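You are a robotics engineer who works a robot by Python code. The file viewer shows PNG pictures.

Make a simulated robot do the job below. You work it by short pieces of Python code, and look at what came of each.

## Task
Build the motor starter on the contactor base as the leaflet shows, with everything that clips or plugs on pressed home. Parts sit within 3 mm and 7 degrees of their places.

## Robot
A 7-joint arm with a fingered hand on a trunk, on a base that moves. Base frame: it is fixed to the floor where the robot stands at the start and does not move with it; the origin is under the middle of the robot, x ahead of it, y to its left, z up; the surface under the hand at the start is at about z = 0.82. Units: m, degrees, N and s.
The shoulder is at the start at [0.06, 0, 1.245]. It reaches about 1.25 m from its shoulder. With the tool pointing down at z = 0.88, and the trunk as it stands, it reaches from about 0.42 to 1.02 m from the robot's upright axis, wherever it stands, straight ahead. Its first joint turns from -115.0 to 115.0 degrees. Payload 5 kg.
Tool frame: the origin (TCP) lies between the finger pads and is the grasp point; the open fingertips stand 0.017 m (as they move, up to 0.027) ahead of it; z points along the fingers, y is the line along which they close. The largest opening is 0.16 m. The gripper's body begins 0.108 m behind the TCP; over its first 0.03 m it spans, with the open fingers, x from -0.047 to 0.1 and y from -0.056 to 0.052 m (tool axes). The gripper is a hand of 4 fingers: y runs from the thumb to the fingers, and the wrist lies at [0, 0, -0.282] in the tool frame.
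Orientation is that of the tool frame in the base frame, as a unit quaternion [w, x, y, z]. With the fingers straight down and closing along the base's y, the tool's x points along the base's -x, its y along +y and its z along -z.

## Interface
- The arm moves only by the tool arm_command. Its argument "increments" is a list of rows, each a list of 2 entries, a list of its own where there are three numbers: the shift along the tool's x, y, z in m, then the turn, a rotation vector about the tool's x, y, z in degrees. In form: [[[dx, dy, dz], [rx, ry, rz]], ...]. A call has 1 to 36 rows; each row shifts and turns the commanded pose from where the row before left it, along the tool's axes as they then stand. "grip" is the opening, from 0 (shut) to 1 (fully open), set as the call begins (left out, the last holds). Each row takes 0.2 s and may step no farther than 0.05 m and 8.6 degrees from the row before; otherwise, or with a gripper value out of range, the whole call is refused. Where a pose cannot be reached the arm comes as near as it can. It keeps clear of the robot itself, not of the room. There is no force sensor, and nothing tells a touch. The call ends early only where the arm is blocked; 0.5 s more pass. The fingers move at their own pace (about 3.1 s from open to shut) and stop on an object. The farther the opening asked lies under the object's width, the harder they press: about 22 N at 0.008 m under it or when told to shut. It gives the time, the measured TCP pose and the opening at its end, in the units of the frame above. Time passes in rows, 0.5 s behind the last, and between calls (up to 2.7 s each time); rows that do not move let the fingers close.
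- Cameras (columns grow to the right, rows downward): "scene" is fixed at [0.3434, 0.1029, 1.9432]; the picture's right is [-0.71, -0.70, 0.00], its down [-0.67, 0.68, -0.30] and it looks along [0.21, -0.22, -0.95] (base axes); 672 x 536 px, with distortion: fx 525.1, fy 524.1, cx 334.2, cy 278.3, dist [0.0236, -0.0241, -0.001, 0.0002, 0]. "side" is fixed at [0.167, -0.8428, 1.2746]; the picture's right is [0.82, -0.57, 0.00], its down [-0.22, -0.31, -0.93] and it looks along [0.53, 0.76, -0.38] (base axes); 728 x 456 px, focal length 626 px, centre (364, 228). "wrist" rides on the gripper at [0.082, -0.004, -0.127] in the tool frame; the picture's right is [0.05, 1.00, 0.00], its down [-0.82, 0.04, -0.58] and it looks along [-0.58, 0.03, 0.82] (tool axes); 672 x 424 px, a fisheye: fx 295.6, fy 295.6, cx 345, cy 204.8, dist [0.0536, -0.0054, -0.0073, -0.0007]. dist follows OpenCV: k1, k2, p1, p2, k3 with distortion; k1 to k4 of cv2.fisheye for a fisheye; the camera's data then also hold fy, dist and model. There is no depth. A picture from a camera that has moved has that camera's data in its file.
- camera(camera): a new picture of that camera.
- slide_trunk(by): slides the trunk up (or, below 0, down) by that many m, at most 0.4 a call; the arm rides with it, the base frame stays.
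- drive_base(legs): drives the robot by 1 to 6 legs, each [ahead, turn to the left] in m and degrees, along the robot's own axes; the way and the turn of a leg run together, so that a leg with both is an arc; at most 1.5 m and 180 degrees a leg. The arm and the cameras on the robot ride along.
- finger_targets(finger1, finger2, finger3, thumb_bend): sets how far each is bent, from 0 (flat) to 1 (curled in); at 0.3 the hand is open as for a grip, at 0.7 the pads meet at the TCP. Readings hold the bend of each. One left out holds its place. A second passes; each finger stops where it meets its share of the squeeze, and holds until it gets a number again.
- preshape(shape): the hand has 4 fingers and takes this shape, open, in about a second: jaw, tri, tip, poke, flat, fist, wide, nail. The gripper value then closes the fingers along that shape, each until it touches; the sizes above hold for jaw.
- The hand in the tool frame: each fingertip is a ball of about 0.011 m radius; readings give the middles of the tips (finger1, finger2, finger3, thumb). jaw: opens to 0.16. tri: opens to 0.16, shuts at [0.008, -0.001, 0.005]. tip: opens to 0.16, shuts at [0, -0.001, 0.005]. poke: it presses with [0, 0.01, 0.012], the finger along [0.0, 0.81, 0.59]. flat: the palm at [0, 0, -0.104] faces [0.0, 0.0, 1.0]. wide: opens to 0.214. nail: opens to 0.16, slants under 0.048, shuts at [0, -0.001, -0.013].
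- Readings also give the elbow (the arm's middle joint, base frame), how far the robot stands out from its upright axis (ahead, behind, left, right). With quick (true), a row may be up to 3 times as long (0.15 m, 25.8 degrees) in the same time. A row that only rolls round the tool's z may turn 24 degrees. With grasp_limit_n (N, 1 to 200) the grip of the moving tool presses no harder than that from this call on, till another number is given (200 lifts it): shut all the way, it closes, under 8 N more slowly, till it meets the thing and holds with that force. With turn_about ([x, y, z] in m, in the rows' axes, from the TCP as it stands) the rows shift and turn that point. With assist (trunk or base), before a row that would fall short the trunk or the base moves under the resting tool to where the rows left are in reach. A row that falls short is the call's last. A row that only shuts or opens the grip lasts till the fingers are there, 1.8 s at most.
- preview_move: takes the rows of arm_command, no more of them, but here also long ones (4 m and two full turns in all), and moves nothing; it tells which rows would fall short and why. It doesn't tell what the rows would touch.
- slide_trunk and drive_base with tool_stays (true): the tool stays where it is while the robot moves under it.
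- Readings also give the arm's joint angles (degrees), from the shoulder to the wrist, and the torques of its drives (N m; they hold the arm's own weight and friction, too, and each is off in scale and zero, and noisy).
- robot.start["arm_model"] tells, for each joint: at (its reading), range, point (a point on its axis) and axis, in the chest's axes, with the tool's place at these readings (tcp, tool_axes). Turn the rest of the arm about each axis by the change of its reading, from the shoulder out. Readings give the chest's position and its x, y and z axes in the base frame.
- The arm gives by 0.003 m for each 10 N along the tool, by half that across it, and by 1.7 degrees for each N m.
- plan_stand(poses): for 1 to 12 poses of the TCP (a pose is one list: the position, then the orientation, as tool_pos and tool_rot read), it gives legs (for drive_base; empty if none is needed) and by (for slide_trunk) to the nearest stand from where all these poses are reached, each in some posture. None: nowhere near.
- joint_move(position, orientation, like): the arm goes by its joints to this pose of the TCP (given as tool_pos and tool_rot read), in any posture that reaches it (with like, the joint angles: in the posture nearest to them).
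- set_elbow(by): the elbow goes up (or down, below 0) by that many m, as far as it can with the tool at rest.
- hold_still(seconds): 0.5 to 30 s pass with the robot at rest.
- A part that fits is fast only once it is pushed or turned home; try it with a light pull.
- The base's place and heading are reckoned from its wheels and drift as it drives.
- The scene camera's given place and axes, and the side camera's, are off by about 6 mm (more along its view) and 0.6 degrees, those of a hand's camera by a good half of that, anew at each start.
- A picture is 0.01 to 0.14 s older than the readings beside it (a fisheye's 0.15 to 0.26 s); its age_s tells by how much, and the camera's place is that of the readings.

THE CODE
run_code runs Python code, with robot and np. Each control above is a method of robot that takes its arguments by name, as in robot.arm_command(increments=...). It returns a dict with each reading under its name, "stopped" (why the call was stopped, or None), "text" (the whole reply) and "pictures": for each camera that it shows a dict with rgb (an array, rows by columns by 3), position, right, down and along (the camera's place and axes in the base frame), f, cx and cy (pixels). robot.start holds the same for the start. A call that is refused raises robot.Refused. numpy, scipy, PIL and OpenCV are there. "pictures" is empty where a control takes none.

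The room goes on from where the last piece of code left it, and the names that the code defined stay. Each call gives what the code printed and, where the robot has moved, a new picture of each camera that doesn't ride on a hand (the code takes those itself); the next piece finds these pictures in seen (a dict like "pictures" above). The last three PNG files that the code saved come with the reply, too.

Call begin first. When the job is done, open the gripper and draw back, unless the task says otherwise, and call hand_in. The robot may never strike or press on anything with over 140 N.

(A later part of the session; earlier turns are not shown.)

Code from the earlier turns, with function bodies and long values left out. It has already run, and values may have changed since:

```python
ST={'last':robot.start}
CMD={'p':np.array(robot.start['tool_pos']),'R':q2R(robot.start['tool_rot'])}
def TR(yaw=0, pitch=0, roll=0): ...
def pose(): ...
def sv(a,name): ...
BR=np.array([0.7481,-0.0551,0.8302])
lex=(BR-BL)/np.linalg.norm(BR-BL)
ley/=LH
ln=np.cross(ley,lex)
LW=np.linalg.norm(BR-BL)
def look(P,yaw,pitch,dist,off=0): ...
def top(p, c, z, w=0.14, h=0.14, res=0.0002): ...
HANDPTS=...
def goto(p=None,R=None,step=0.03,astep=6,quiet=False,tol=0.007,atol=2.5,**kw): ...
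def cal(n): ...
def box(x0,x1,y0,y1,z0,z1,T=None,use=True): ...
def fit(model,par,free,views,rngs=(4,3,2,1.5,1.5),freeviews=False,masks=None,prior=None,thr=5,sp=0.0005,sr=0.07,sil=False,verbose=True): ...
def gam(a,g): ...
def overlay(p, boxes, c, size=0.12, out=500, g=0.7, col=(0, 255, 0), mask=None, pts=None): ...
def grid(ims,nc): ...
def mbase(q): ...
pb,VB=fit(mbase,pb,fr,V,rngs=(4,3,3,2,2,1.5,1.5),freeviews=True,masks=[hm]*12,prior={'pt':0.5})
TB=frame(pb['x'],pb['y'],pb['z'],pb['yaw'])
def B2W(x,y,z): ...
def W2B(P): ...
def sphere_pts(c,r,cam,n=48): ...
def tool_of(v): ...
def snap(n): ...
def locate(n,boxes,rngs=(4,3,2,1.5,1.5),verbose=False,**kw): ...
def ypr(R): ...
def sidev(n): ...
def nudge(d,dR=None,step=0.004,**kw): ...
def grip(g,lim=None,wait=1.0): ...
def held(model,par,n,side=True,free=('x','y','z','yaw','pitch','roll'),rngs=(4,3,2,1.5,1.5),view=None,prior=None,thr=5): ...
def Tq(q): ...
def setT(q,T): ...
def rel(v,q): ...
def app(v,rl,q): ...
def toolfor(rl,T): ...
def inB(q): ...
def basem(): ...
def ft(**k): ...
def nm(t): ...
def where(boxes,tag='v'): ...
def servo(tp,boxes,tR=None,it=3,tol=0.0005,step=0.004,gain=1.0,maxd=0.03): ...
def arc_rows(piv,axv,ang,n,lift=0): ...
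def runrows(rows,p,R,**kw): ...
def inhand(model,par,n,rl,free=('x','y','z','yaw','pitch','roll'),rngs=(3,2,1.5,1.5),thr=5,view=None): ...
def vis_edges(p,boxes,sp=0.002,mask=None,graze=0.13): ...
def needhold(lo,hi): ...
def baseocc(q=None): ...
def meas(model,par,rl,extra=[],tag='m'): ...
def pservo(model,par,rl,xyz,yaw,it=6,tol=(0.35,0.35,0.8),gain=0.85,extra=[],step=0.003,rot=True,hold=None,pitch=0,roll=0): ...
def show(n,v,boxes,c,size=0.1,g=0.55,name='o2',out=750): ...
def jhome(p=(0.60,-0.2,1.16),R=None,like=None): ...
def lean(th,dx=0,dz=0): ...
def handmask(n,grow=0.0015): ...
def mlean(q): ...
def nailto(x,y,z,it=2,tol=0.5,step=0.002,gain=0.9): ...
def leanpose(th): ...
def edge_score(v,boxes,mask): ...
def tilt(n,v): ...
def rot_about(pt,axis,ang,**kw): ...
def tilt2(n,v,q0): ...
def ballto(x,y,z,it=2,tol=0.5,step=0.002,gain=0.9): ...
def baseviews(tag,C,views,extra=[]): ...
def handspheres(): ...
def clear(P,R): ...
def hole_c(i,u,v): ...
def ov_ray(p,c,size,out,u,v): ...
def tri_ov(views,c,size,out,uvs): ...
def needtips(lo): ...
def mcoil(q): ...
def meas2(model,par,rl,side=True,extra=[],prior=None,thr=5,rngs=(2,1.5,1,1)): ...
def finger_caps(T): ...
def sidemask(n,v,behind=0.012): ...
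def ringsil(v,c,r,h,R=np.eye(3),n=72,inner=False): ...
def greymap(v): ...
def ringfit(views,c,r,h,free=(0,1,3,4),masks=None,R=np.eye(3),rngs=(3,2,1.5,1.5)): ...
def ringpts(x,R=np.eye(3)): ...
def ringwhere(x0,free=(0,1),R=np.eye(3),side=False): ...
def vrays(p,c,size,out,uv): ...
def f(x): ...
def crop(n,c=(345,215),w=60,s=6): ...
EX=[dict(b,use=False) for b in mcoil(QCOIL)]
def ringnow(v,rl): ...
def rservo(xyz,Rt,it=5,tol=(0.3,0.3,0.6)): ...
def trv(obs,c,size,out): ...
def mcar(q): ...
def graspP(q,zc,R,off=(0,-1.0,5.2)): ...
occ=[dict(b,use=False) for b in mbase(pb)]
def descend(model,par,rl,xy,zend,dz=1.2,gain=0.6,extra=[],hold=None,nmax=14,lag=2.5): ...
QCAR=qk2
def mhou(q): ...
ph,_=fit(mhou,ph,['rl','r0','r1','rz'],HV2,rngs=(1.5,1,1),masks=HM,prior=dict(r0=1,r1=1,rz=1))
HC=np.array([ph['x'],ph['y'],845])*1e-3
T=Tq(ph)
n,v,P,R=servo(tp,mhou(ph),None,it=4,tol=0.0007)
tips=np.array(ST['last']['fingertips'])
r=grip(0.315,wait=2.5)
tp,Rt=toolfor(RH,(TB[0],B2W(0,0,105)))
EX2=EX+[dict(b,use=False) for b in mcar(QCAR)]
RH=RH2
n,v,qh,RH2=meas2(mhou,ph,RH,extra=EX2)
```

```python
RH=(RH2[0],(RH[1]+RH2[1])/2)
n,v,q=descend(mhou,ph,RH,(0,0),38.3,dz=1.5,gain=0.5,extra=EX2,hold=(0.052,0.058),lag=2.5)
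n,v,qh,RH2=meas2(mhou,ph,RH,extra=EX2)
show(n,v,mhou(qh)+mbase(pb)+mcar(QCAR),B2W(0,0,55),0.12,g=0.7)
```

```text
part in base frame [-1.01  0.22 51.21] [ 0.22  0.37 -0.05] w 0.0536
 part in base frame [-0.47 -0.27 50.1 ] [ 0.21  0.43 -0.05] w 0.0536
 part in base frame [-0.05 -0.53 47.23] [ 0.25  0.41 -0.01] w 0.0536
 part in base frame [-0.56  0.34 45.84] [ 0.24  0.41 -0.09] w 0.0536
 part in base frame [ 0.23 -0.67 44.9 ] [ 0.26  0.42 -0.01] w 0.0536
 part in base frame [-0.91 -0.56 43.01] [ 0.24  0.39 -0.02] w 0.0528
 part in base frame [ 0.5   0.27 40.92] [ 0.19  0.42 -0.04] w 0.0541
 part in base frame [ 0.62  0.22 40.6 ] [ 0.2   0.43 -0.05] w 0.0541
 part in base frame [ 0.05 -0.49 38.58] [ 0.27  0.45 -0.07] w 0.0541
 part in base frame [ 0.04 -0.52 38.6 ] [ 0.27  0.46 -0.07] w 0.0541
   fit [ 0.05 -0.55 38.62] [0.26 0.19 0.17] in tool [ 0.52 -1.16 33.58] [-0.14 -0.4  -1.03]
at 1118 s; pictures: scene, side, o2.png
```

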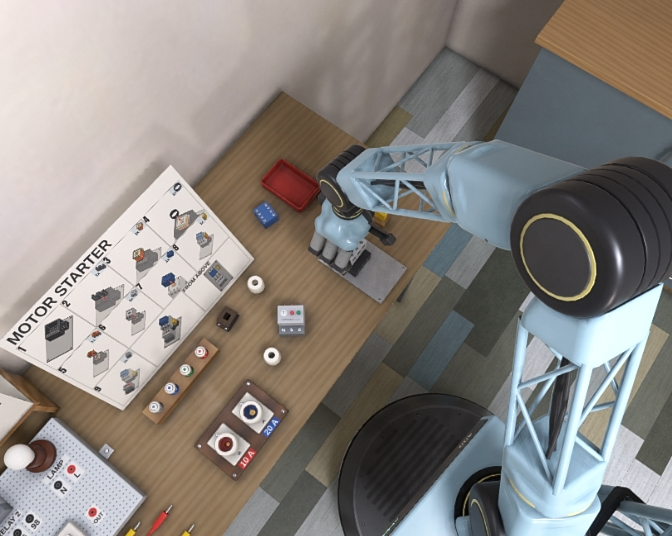

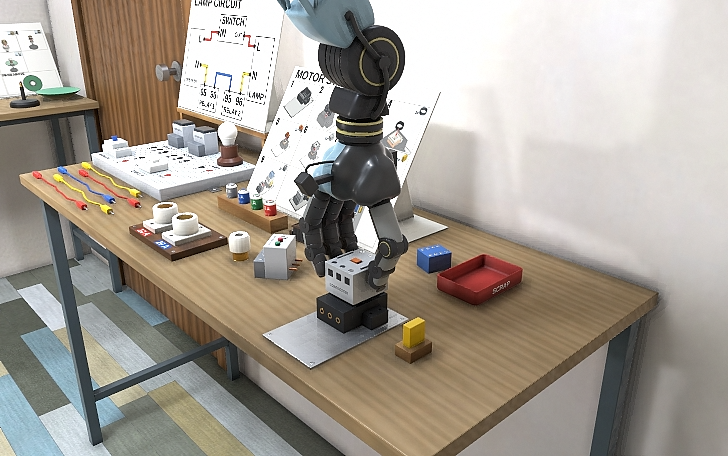

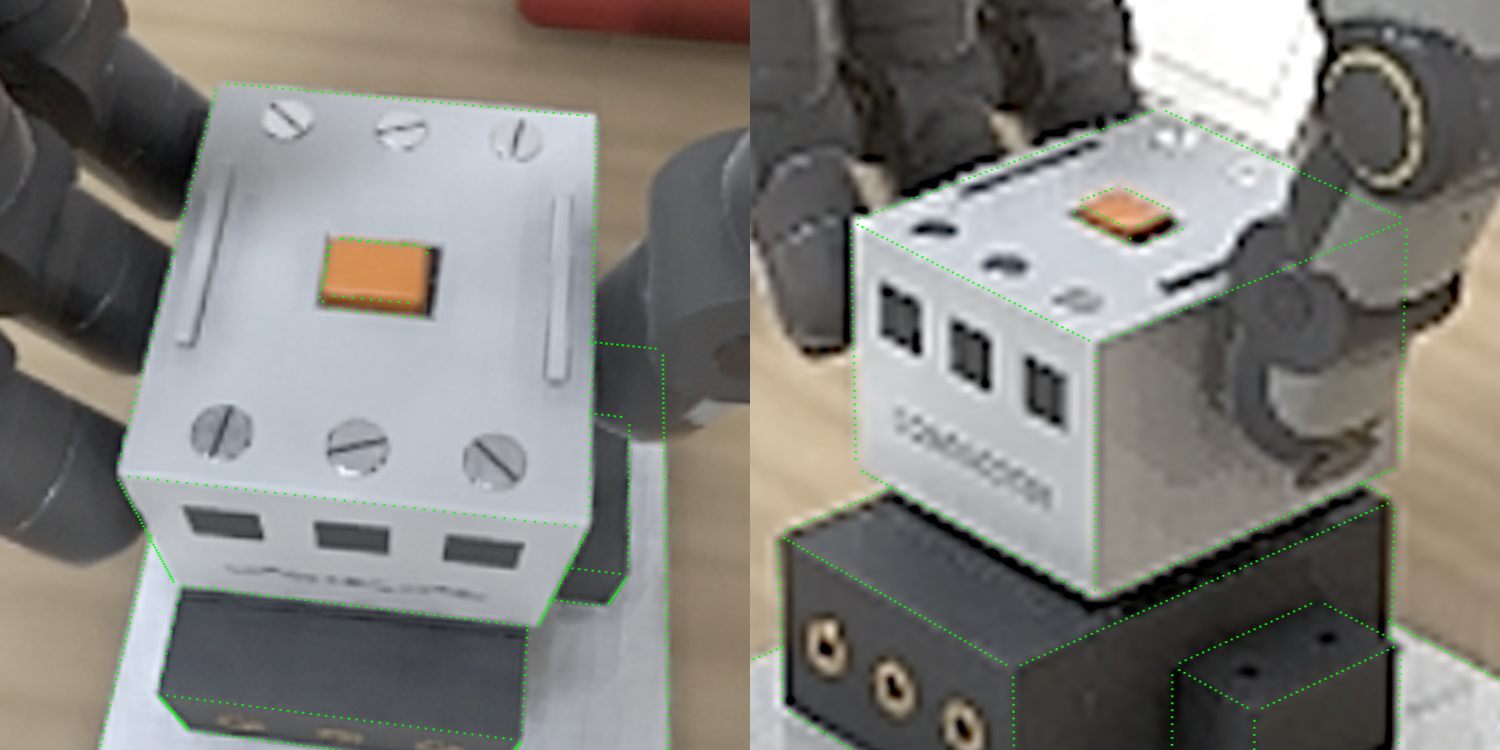

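```python
n,v,q=descend(mhou,ph,RH,(0,0),31.5,dz=1.0,gain=0.5,extra=EX2,hold=(0.051,0.058),lag=2.5)
n,v,qh,RH2=meas2(mhou,ph,RH,extra=EX2); print(CMD['p'],pose()[0],ST['last']['fingertips'])
show(n,v,mhou(qh)+mbase(pb)+mcar(QCAR),B2W(0,0,50),0.12,g=0.7)
```

```text
part in base frame [ 0.05 -0.49 38.56] [ 0.27  0.45 -0.07] w 0.0541
 part in base frame [ 0.33  0.   37.47] [ 0.22  0.39 -0.02] w 0.0541
 part in base frame [ 0.45 -0.09 35.99] [ 0.25  0.39 -0.02] w 0.0541
 part in base frame [-0.72  0.03 35.09] [ 0.22  0.41 -0.03] w 0.0541
 part in base frame [ 0.36  0.6  34.03] [ 0.25  0.43 -0.06] w 0.0541
 part in base frame [ 0.46  0.57 33.63] [ 0.25  0.43 -0.06] w 0.0541
 part in base frame [-0.1   0.04 32.95] [0.2  0.44 0.01] w 0.0541
 part in base frame [ 0.03  0.05 32.25] [ 0.23  0.42 -0.02] w 0.0541
 part in base frame [-0.09 -0.07 32.04] [ 0.23  0.34 -0.02] w 0.0545
 part in base frame [ 0.16 -0.05 31.82] [0.24 0.43 0.02] w 0.0543
 part in base frame [ 0.19 -0.07 31.75] [0.25 0.53 0.07] w 0.0543
   fit [ 0.27  0.4  32.65] [ 0.39 -0.03  0.2 ] in tool [ 0.46 -0.65 32.72] [ 0.01 -0.7  -1.14]
[ 0.6061 -0.1956  0.8879] [ 0.6062 -0.1973  0.8898] [[0.0299, 0.0375, 0.0062], [-0.0001, 0.0371, 0.0058], [-0.0297, 0.0374, 0.0063], [-0.0004, -0.0392, 0.0042]]
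at 1130 s; pictures: scene, side, o2.png
```

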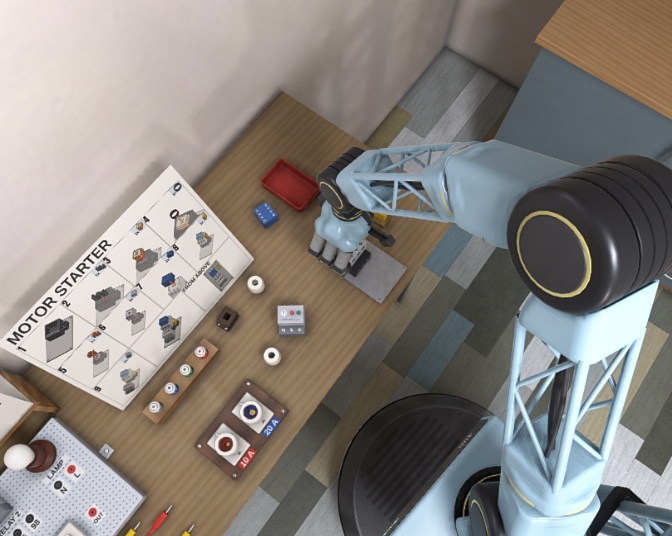

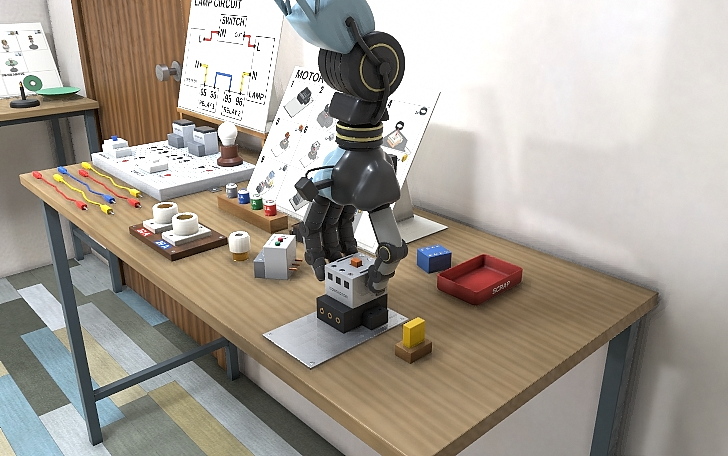

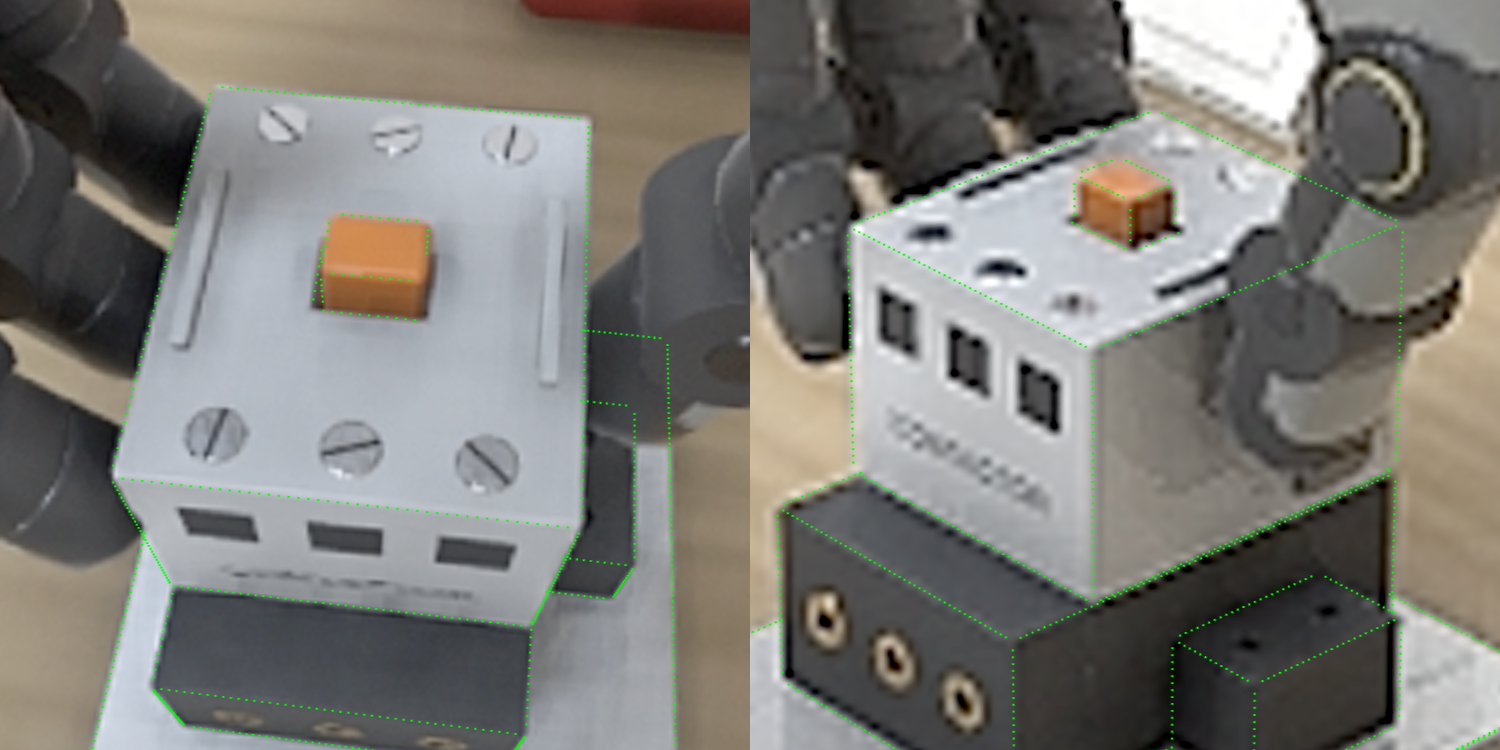

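```python
print(ST['last'].keys())
def probe(model,par,rl,extra):
    n,v,q,r2=meas2(model,par,rl,extra=extra); print('     cmd-meas',((CMD['p']-pose()[0])*1000).round(1),'tips',(np.array(ST['last']['fingertips'])[[1,3]]*1000).round(1).tolist()); return n,v,q,r2
r2=RH2
for i in range(3):
    nudge([0,0,-0.002],step=0.001,quiet=True,tol=0.012); n,v,qh,r2=probe(mhou,ph,r2,EX2)
show(n,v,mhou(qh)+mbase(pb)+mcar(QCAR),B2W(0,0,50),0.12,g=0.7)
```

```text
dict_keys(['stopped', 'text', 't', 'tool_pos', 'tool_rot', 'gripper_width', 'shape', 'bend', 'fingertips', 'joint angles', 'joint torques', 'elbow', 'trunk travel left (down, up)', 'robot x, y, heading', 'stands out', 'chest position', 'chest axes', 'pictures'])
 part in base frame [ 0.15  0.37 32.44] [ 0.31 -0.12  0.13] w 0.0541
   fit [ 0.28  0.33 32.64] [ 0.27 -0.09  0.13] in tool [ 0.33 -0.69 32.52] [-0.02 -0.66 -1.14]
     cmd-meas [ 1.4  1.9 -3.5] tips [[-0.1, 37.1, 5.8], [-0.4, -39.2, 4.2]]
 part in base frame [ 0.37  0.36 31.48] [ 0.27 -0.13  0.1 ] w 0.0539
   fit [ 0.23  0.34 32.59] [ 0.28 -0.03  0.14] in tool [ 0.47 -0.68 31.41] [-0.01 -0.57 -1.1 ]
     cmd-meas [-0.   2.5 -4.2] tips [[-0.1, 37.1, 5.8], [-0.4, -39.2, 4.2]]
 part in base frame [ 0.31  0.48 31.09] [ 0.31 -0.28  0.16] w 0.0539
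   fit [ 0.25  0.29 32.75] [ 0.28 -0.25  0.09] in tool [ 0.54 -0.83 29.75] [-0.04 -0.53 -1.17]
     cmd-meas [ 0.8  2.2 -5.2] tips [[-0.1, 37.1, 5.8], [-0.4, -39.2, 4.2]]
at 1133 s; pictures: scene, side, o2.png
```

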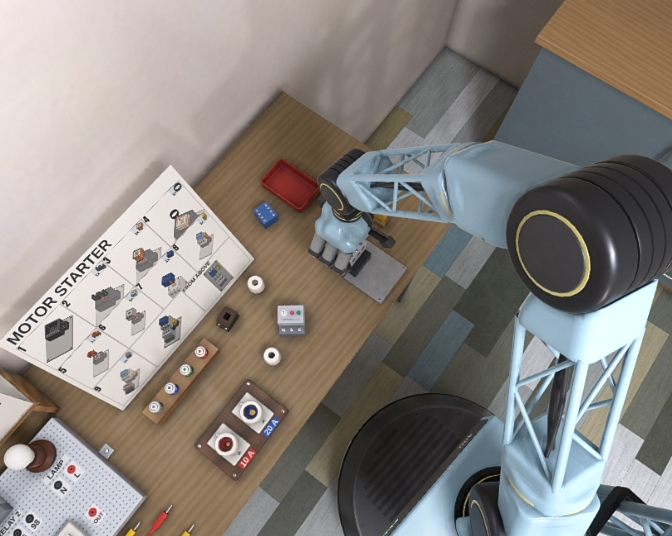

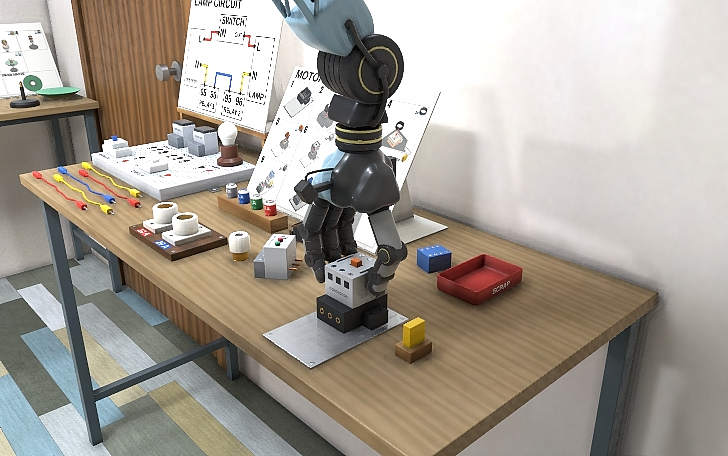

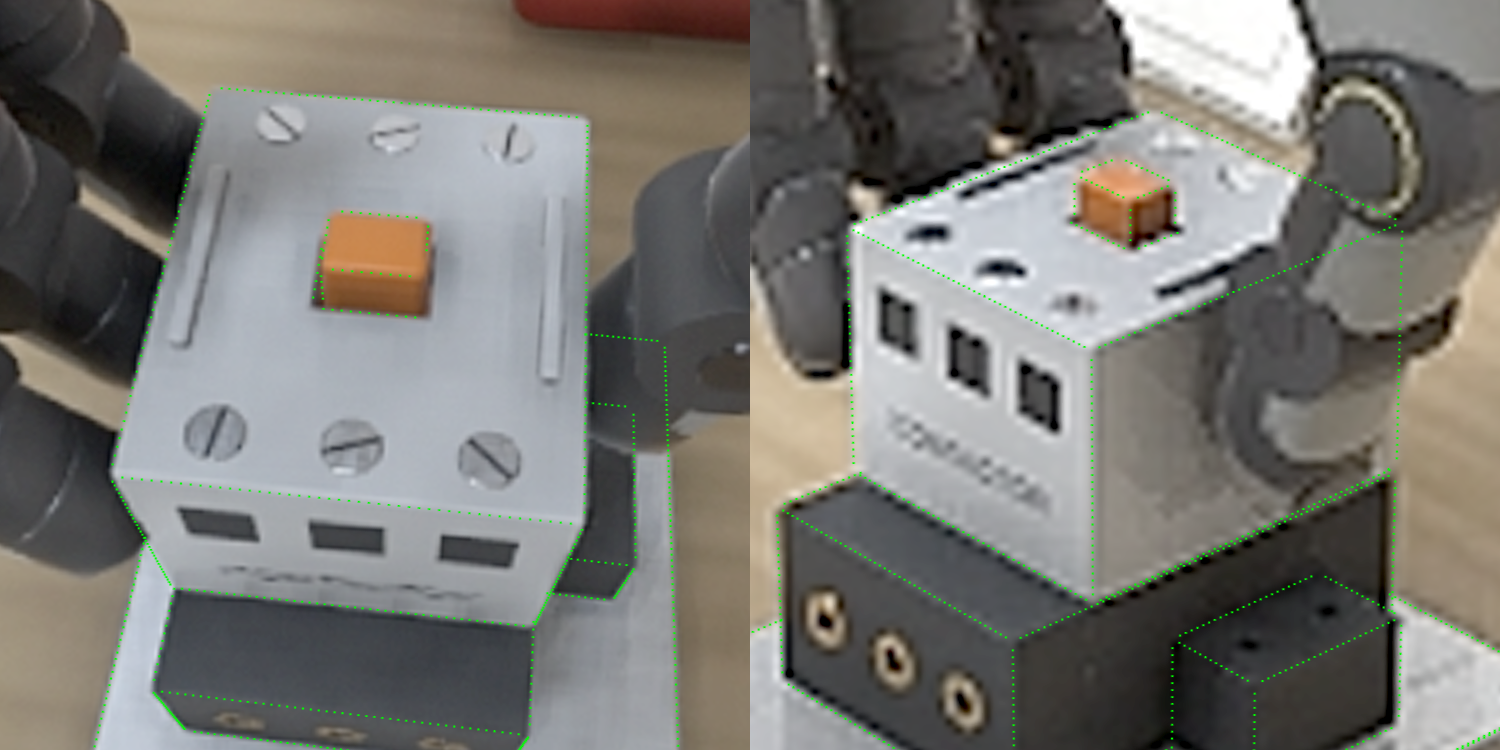

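```python
nudge([0,-0.001,0.005],step=0.001,quiet=True,tol=0.012); n,v,qh,r2=probe(mhou,ph,r2,EX2)
for i in range(2):
    nudge([0,0,0.0015],step=0.001,quiet=True,tol=0.012); n,v,qh,r2=probe(mhou,ph,r2,EX2)
```

```text
part in base frame [ 0.15  0.38 33.38] [ 0.34 -0.18  0.05] w 0.0539
   fit [ 0.32  0.4  32.63] [ 0.34 -0.12  0.15] in tool [ 0.37 -0.84 30.5 ] [-0.03 -0.47 -1.08]
     cmd-meas [ 1.6  1.6 -1.2] tips [[-0.1, 37.1, 5.8], [-0.4, -39.2, 4.2]]
 part in base frame [ 0.33  0.09 32.86] [ 0.32 -0.12  0.22] w 0.0535
   fit [ 0.25  0.39 32.68] [ 0.36 -0.12  0.1 ] in tool [ 0.45 -0.54 30.68] [ 0.   -0.48 -1.2 ]
     cmd-meas [ 1.5  1.9 -0. ] tips [[-0.1, 37.1, 5.8], [-0.4, -39.2, 4.2]]
 part in base frame [ 0.21  0.05 33.15] [ 0.3  -0.14  0.11] w 0.0533
   fit [ 0.33  0.34 32.65] [ 0.32 -0.15  0.08] in tool [ 0.33 -0.27 31.19] [ 0.03 -0.49 -1.23]
     cmd-meas [-0.   0.6  0.7] tips [[-0.1, 37.1, 5.8], [0.0, -38.9, 3.8]]
at 1137 s; pictures: scene, side
```

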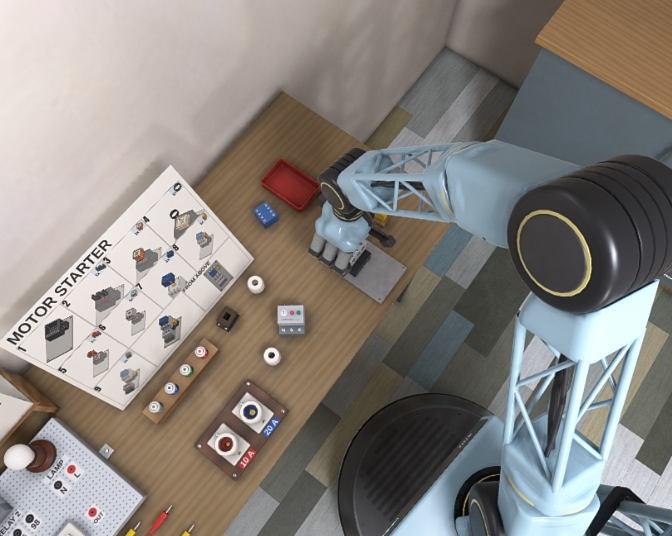

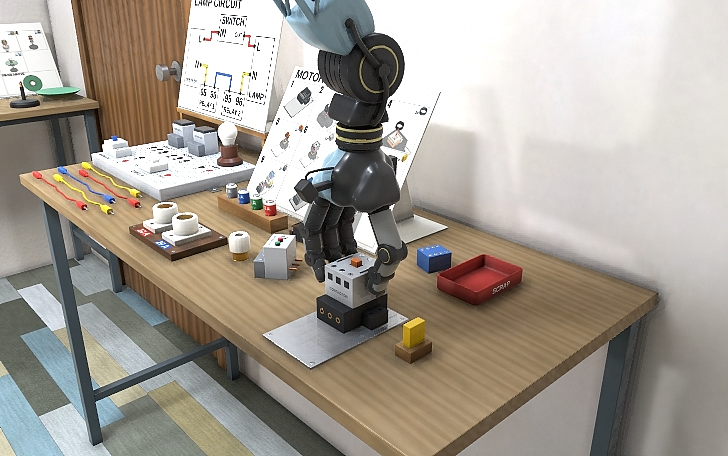

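```python
for i in range(2):
    nudge([0,0,0.0013],step=0.001,quiet=True,tol=0.012); n,v,qh,r2=probe(mhou,ph,r2,EX2)
```

```text
part in base frame [ 0.42  0.3  32.88] [ 0.33 -0.07  0.09] w 0.0532
   fit [ 0.34  0.28 32.63] [ 0.23 -0.13  0.03] in tool [ 0.4  -0.28 31.43] [-0.07 -0.54 -1.29]
     cmd-meas [-0.1  0.7  1.8] tips [[-0.7, 38.0, 6.3], [0.0, -38.9, 3.8]]
 part in base frame [ 0.33  0.35 32.84] [ 0.27 -0.13  0.03] w 0.0538
   fit [ 0.29  0.26 32.54] [ 0.23 -0.08 -0.04] in tool [ 0.45 -0.38 31.73] [-0.11 -0.5  -1.36]
     cmd-meas [1.2 1.3 4.3] tips [[-0.7, 38.1, 6.0], [-0.2, -40.1, 3.1]]
at 1139 s; pictures: scene, side
```

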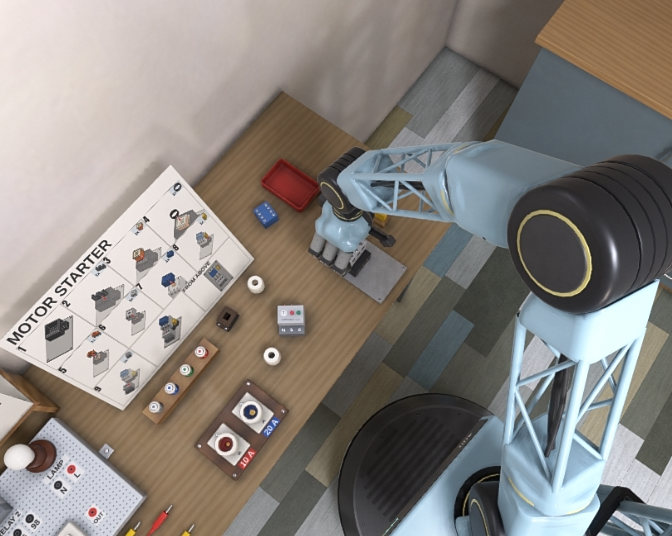

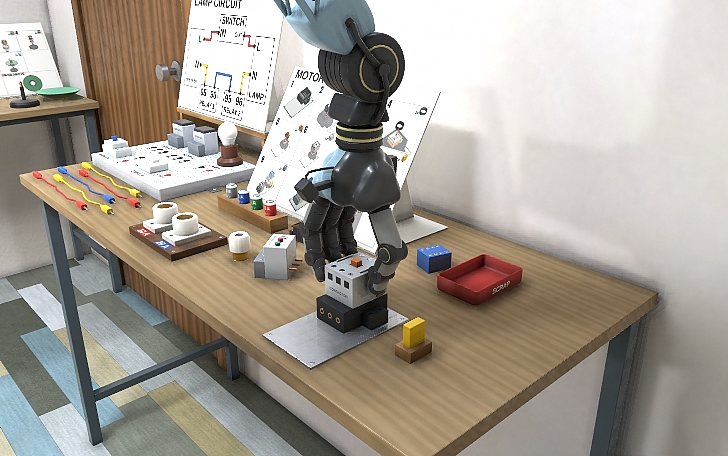

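```python
nudge([0,0,-0.0035],step=0.001,quiet=True,tol=0.012)
grip(0.48,wait=2); nudge([0,0,0.06],step=0.008,quiet=True); grip(0.9,wait=0.5)
QH=qh
EX3=[dict(b,use=False) for b in mhou(QH)+mcar(QCAR)[1:2]]
ns,vs=baseviews('hs',B2W(0,0,65),[(7.6,-15,0.215),(60,0,0.21),(-50,0,0.21)],extra=EX3)
QH,_=fit(lambda q:mhou(q)+occ+EX3[-1:],QH,['x','y','z','yaw','pitch','roll'],vs+[sidev(ns[-1])],rngs=(2,1.5,1,1),masks=[handmask(k) for k in ns]+[sidemask(ns[-1],vs[-1])],prior=dict(pitch=3,roll=3,yaw=3)); print(inB(QH))
c=B2W(0,0,55)
sv(grid([overlay(v,mhou(dict(QH,ribs=True))+mbase(pb),c,0.13,750,g=0.7) for v in vs]+[overlay(sidev(ns[-1]),[],c,0.13,750,g=0.7)],2),'o2')
goto([CMD['p'][0],CMD['p'][1],1.0],TR(0,0),quiet=True)
C=np.array([0.80,-0.145,0.836])
for y,pt,d in [(10,0,0.2),(50,10,0.2),(75,0,0.2),(10,-22,0.2),(-40,15,0.2),(-85,0,0.2),(-120,0,0.2)]:
    P,R=look(C,y,pt,d); print(y,pt,P,clear(P,R),(HANDPTS@R.T+P)[:,2].min())
```

```text
grip 0.48 w 0.0757 tips [[-0.0003, 0.0488, 0.006], [0.0002, -0.0517, 0.0044]]
grip 0.9 w 0.1445 tips [[0.0008, 0.0826, 0.0068], [-0.0002, -0.085, 0.0042]]
n 849 med|r| 0.16 x=604.16(0.05) y=-197.99(0.06) z=857.39(0.06) yaw=7.79(0.07) pitch=0.07(0.09) roll=-0.39(0.09)
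(array([-0.07, -0.07, 32.9 ]), array([ 0.22,  0.07, -0.39]))
10 0 [ 0.7674 -0.1527  0.8722] (np.float64(-0.003), np.float64(0.141)) 0.8552103401540719
50 10 [ 0.7763 -0.1763  0.8659] (np.float64(0.037), np.float64(0.142)) 0.84042903443194
75 0 [ 0.7932 -0.1778  0.8722] (np.float64(0.062), np.float64(0.105)) 0.8552103401540719
10 -22 [ 0.7832 -0.15    0.8821] (np.float64(-0.004), np.float64(0.029)) 0.8476085790110742
-40 15 [ 0.7668 -0.1197  0.8623] (np.float64(-0.018), np.float64(0.121)) 0.8329595246592503
-85 0 [ 0.7951 -0.1119  0.8722] (np.float64(0.001), np.float64(0.089)) 0.8552103401540719
-120 0 [ 0.815  -0.1151  0.8722] (np.float64(-0.03), np.float64(0.07)) 0.8552103401540719
at 1158 s; pictures: scene, side, o2.png
```

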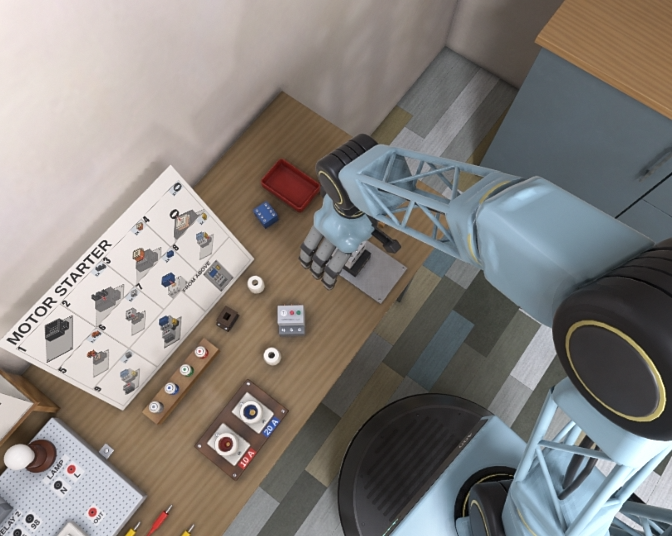

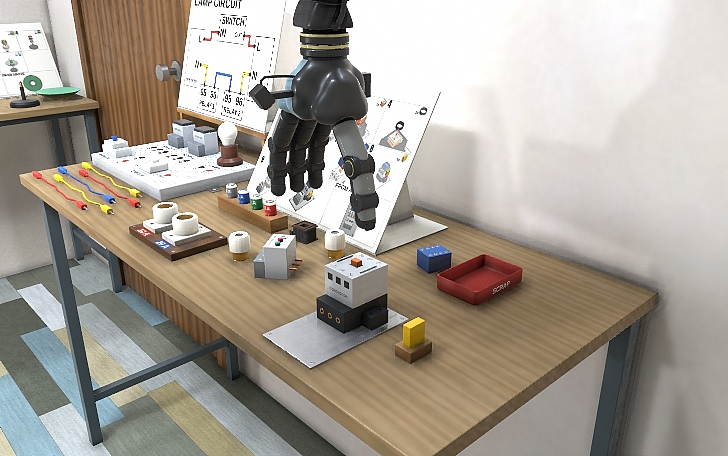

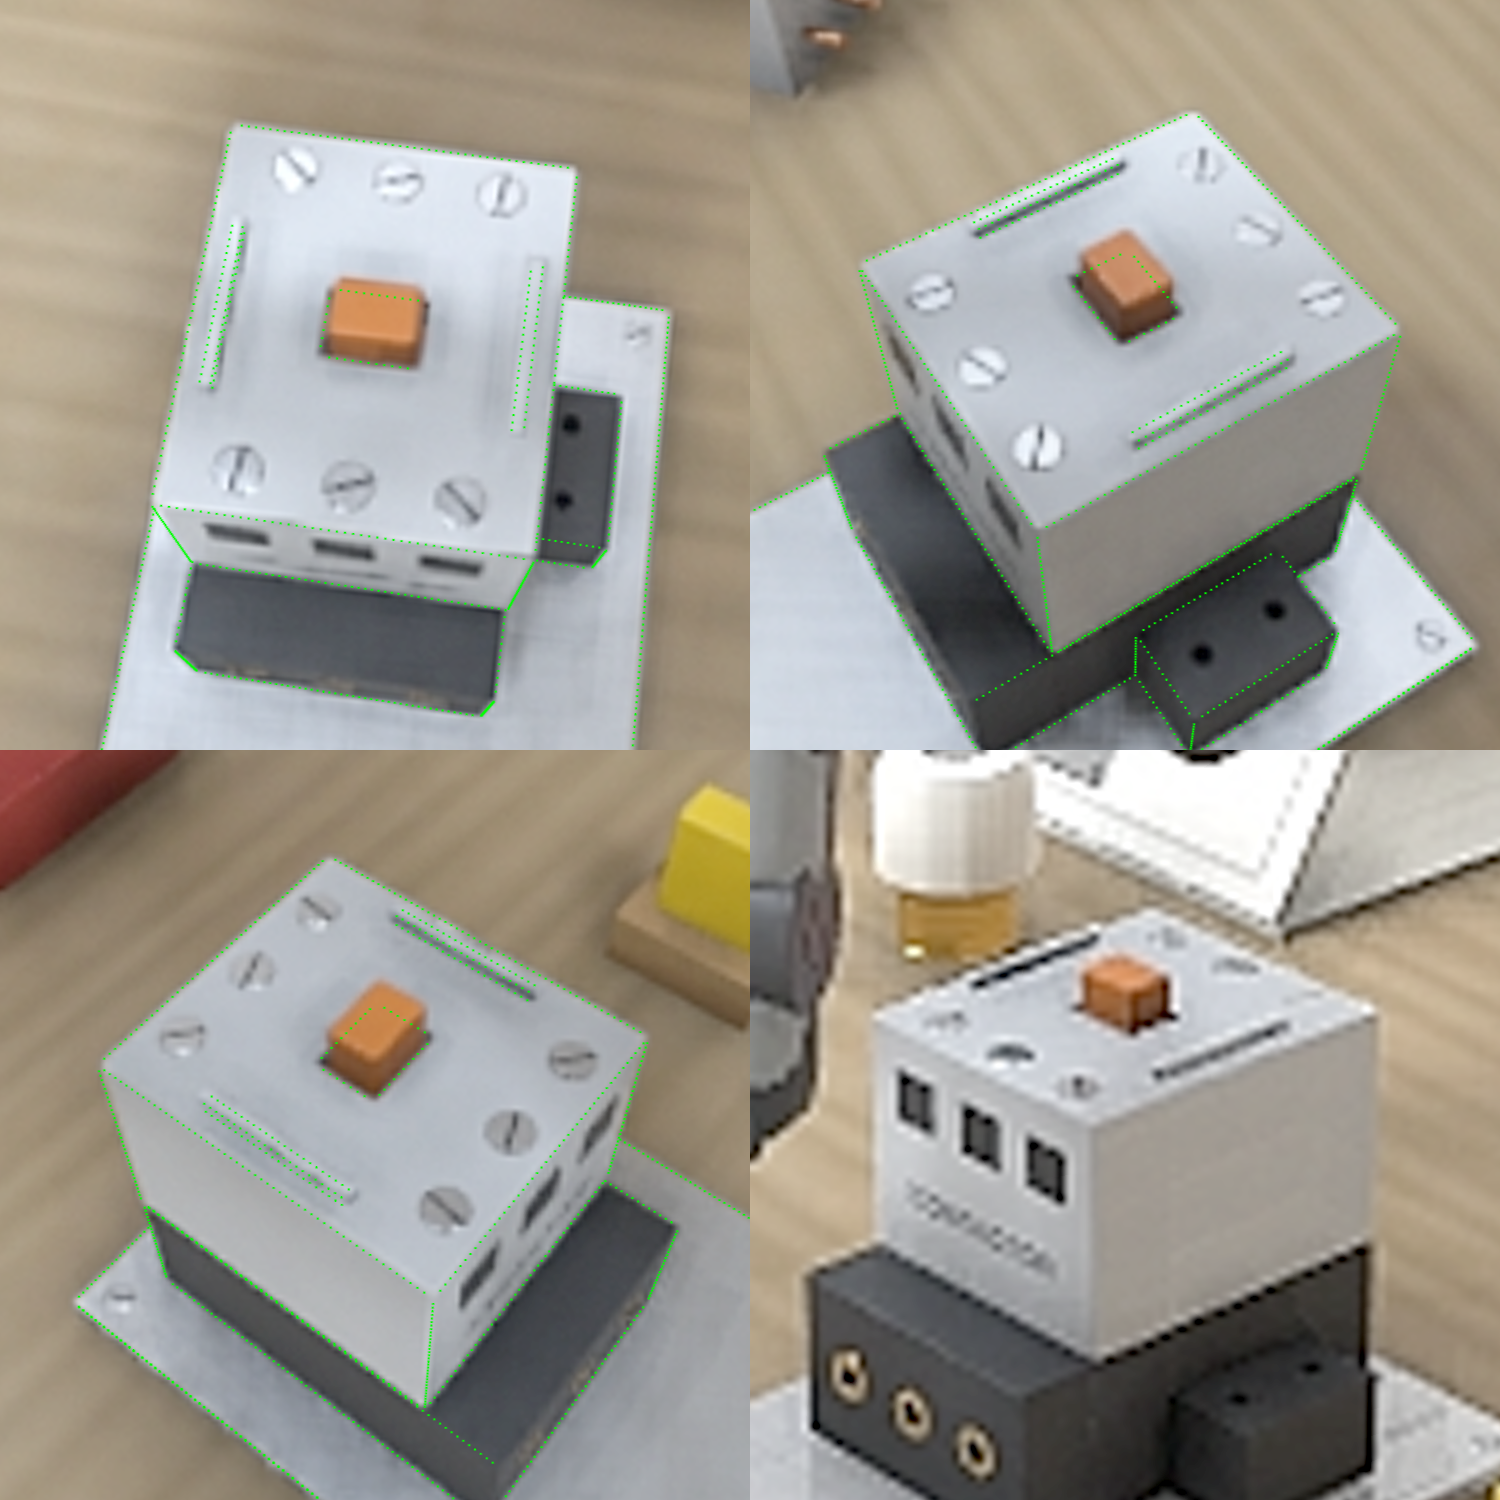

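```python
print(BR,lex,ley,ln,LW)
C=np.array([0.80,-0.145,0.836])
for y,pt,d in [(10,15,0.22),(40,10,0.21),(75,0,0.21),(60,-12,0.21),(-20,20,0.24),(-60,0,0.22),(-75,10,0.21)]:
    P,R=look(C,y,pt,d)
    while (HANDPTS@R.T+P)[:,2].min()<0.885: d+=0.005; P,R=look(C,y,pt,d)
    print(y,pt,d,P,clear(P,R))
```

```text
[ 0.7481 -0.0551  0.8302] [ 0.1392 -0.9903 -0.0002] [-0.4972 -0.0697 -0.8649] [-0.8564 -0.1205  0.502 ] 0.41604857889434016
10 15 0.28500000000000003 [ 0.6954 -0.168   0.9166] (np.float64(0.065), np.float64(0.252))
40 10 0.265 [ 0.7371 -0.2029  0.9116] (np.float64(0.084), np.float64(0.196))
75 0 0.24000000000000002 [ 0.7884 -0.2004  0.9049] (np.float64(0.094), np.float64(0.113))
60 -12 0.24000000000000002 [ 0.7823 -0.1821  0.9151] (np.float64(0.052), np.float64(0.104))
-20 20 0.30500000000000005 [ 0.676  -0.1053  0.9184] (np.float64(0.043), np.float64(0.225))
-60 0 0.24000000000000002 [ 0.769  -0.0976  0.9049] (np.float64(-0.018), np.float64(0.11))
-75 10 0.265 [ 0.7741 -0.0635  0.9116] (np.float64(-0.018), np.float64(0.103))
at 1158 s; pictures: none, as the robot has not moved
```

```python
def survey2(tag,C,views,minz=0.875,minclear=0.03):
    out=[]
    for i,(y,pt,d) in enumerate(views):
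        P,R=look(C,y,pt,d)
        while min((P+R@c)[2]-r for c,r in handspheres())<minz: d+=0.005; P,R=look(C,y,pt,d)
        cl=clear(P,R); print(y,pt,round(d,3),P,cl)
        if min(cl)<minclear: print('  skipped'); continue
        goto(P,R,astep=8,quiet=True); k=nm(tag); snap(k); out.append(k)
    return out
goto([0.70,-0.19,0.99],TR(10,15),quiet=True)
BN=survey2('b',C,[(10,15,0.24),(40,5,0.2),(77,0,0.19),(60,-14,0.2),(25,12,0.22)])
BV=[cal(k) for k in BN]
sv(grid([overlay(v,[],C,0.1,500) for v in BV]+[overlay(sidev(BN[0]),[],C,0.1,500)],3),'o2'); print(ST['last']['joint angles'])
```

```text
10 15 0.265 [ 0.7104 -0.1648  0.9038] (np.float64(0.046), np.float64(0.237))
40 5 0.24 [ 0.7543 -0.1875  0.8997] (np.float64(0.057), np.float64(0.171))
77 0 0.235 [ 0.7909 -0.1979  0.9008] (np.float64(0.09), np.float64(0.109))
60 -14 0.23 [ 0.7852 -0.1764  0.9072] (np.float64(0.038), np.float64(0.095))
25 12 0.26 [ 0.7252 -0.184   0.9052] (np.float64(0.06), np.float64(0.218))
[42.3, 38.0, 30.7, 105.7, -18.4, 32.7, -119.1]
at 1168 s; pictures: scene, side, o2.png
```

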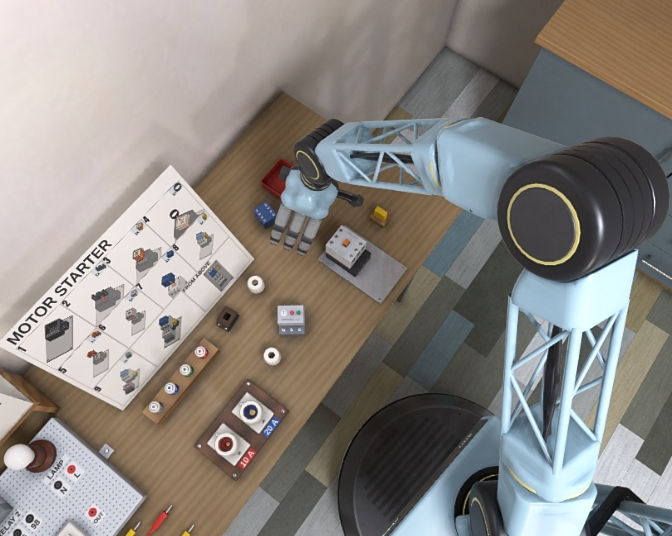

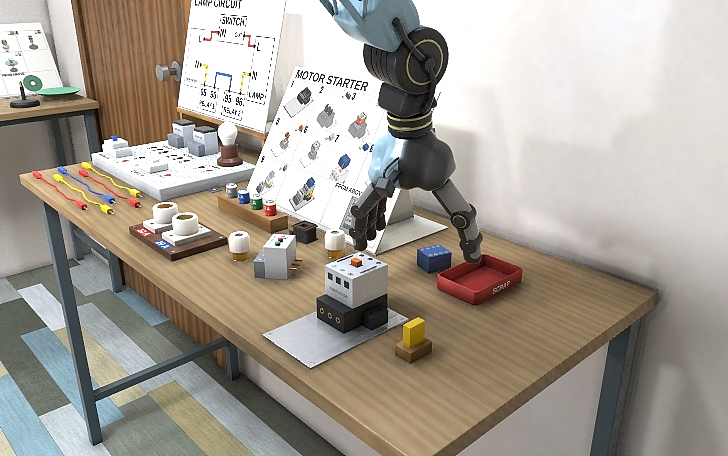

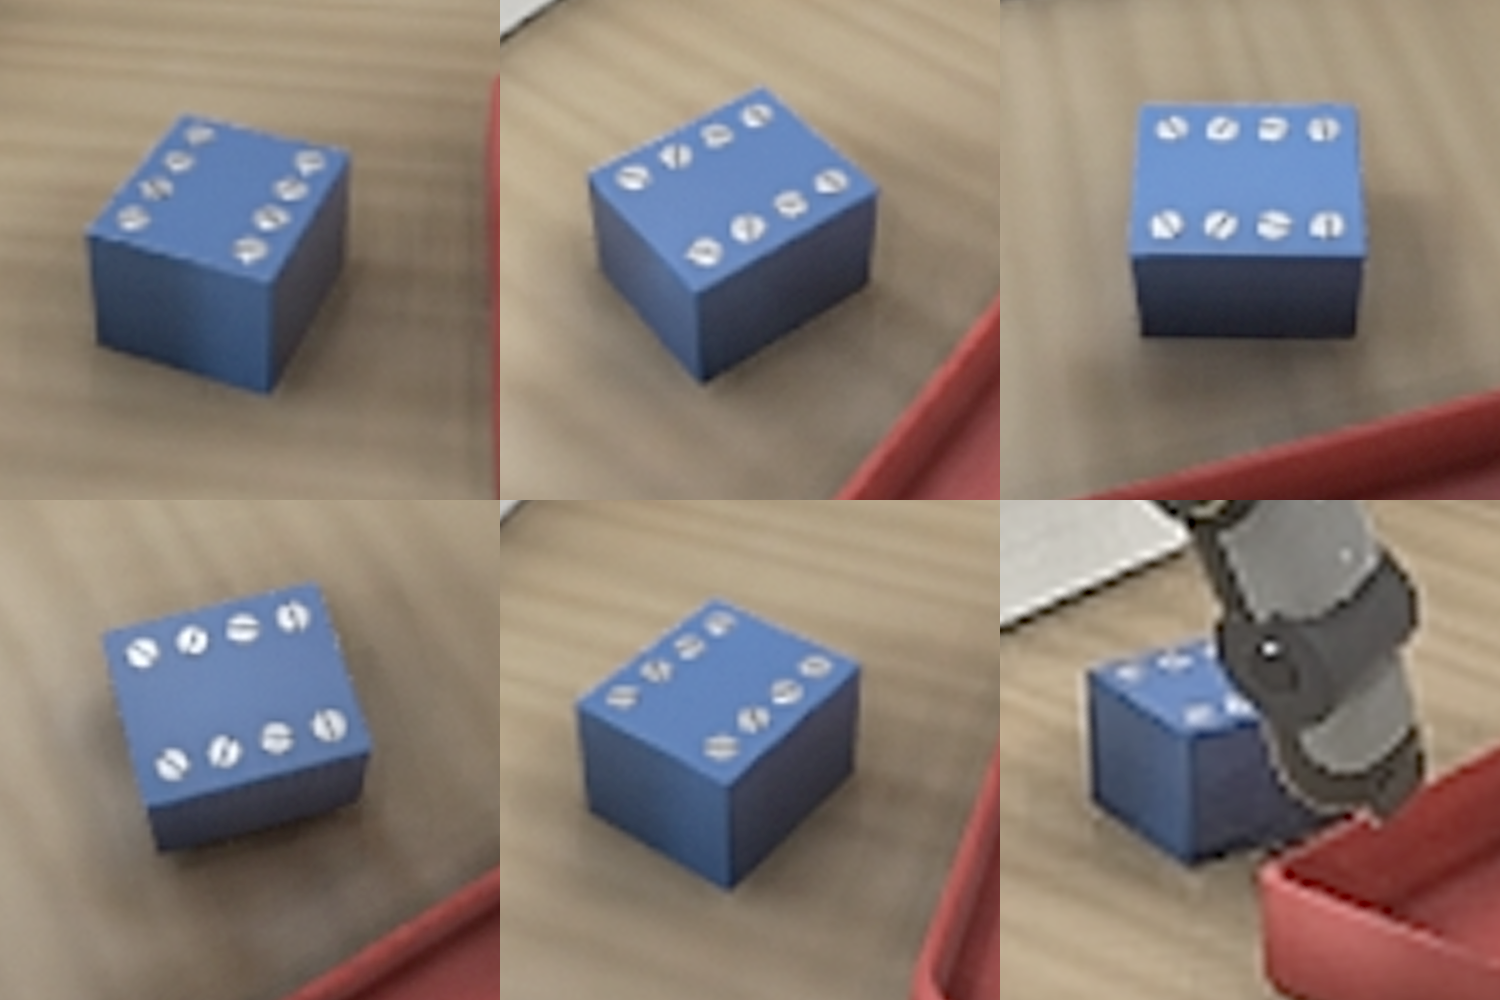

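```python
for nme,o in dict(a=[(0,(86,232)),(1,(89,176)),(2,(143,105))],b=[(0,(185,115)),(1,(265,86)),(2,(356,106))],c=[(0,(350,153)),(1,(379,189)),(2,(366,254))],d=[(0,(273,281)),(1,(199,292)),(2,(131,254))],bot=[(0,(271,393)),(1,(204,385)),(2,(141,337))]).items():
    print(nme,(trv([(BV[i],uv) for i,uv in o],C,0.1,500)*1e3).round(1))
def mblu(q):
    T=q.get('T') or Tq(q); return [box(-q['a'],q['a'],-q['b'],q['b'],0,q['h'],T)]
pts=np.array([trv([(BV[i],uv) for i,uv in o],C,0.1,500) for o in ([(0,(86,232)),(1,(89,176)),(2,(143,105))],[(0,(350,153)),(1,(379,189)),(2,(366,254))])])*1e3
pu=dict(x=pts[:,0].mean(),y=pts[:,1].mean(),z=820.7,yaw=75,pitch=0,roll=0,a=18,b=22,h=pts[:,2].mean()-820.7)
BM=[handmask(k) for k in BN]
pu,BV2=fit(mblu,pu,['x','y','yaw','a','b','h'],BV,freeviews=True,masks=BM,sp=0.001,sr=0.1)
BC=np.array([pu['x'],pu['y'],836])*1e-3
sv(grid([overlay(v,mblu(pu),BC,0.08,500,g=0.7) for v in BV2],3),'o2')
sv(grid([gam(top(v,BC+[0.0,0,0],0.845,0.26,0.26,0.0004),0.8) for v in (BV2[2],BV2[3])],2),'o3')
```

```text
a [ 782.5 -117.3  850. ]
b [ 825.  -124.2  850.3]
c [ 819.2 -160.5  850.3]
d [ 776.6 -154.5  850.7]
bot [ 776.4 -154.7  822.4]
n 662 med|r| 0.11 x=800.63(0.51) y=-138.37(0.50) yaw=81.30(0.12) a=18.62(0.06) b=21.77(0.06) h=29.34(0.13)
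at 1168 s; pictures: o2.png, o3.png
```

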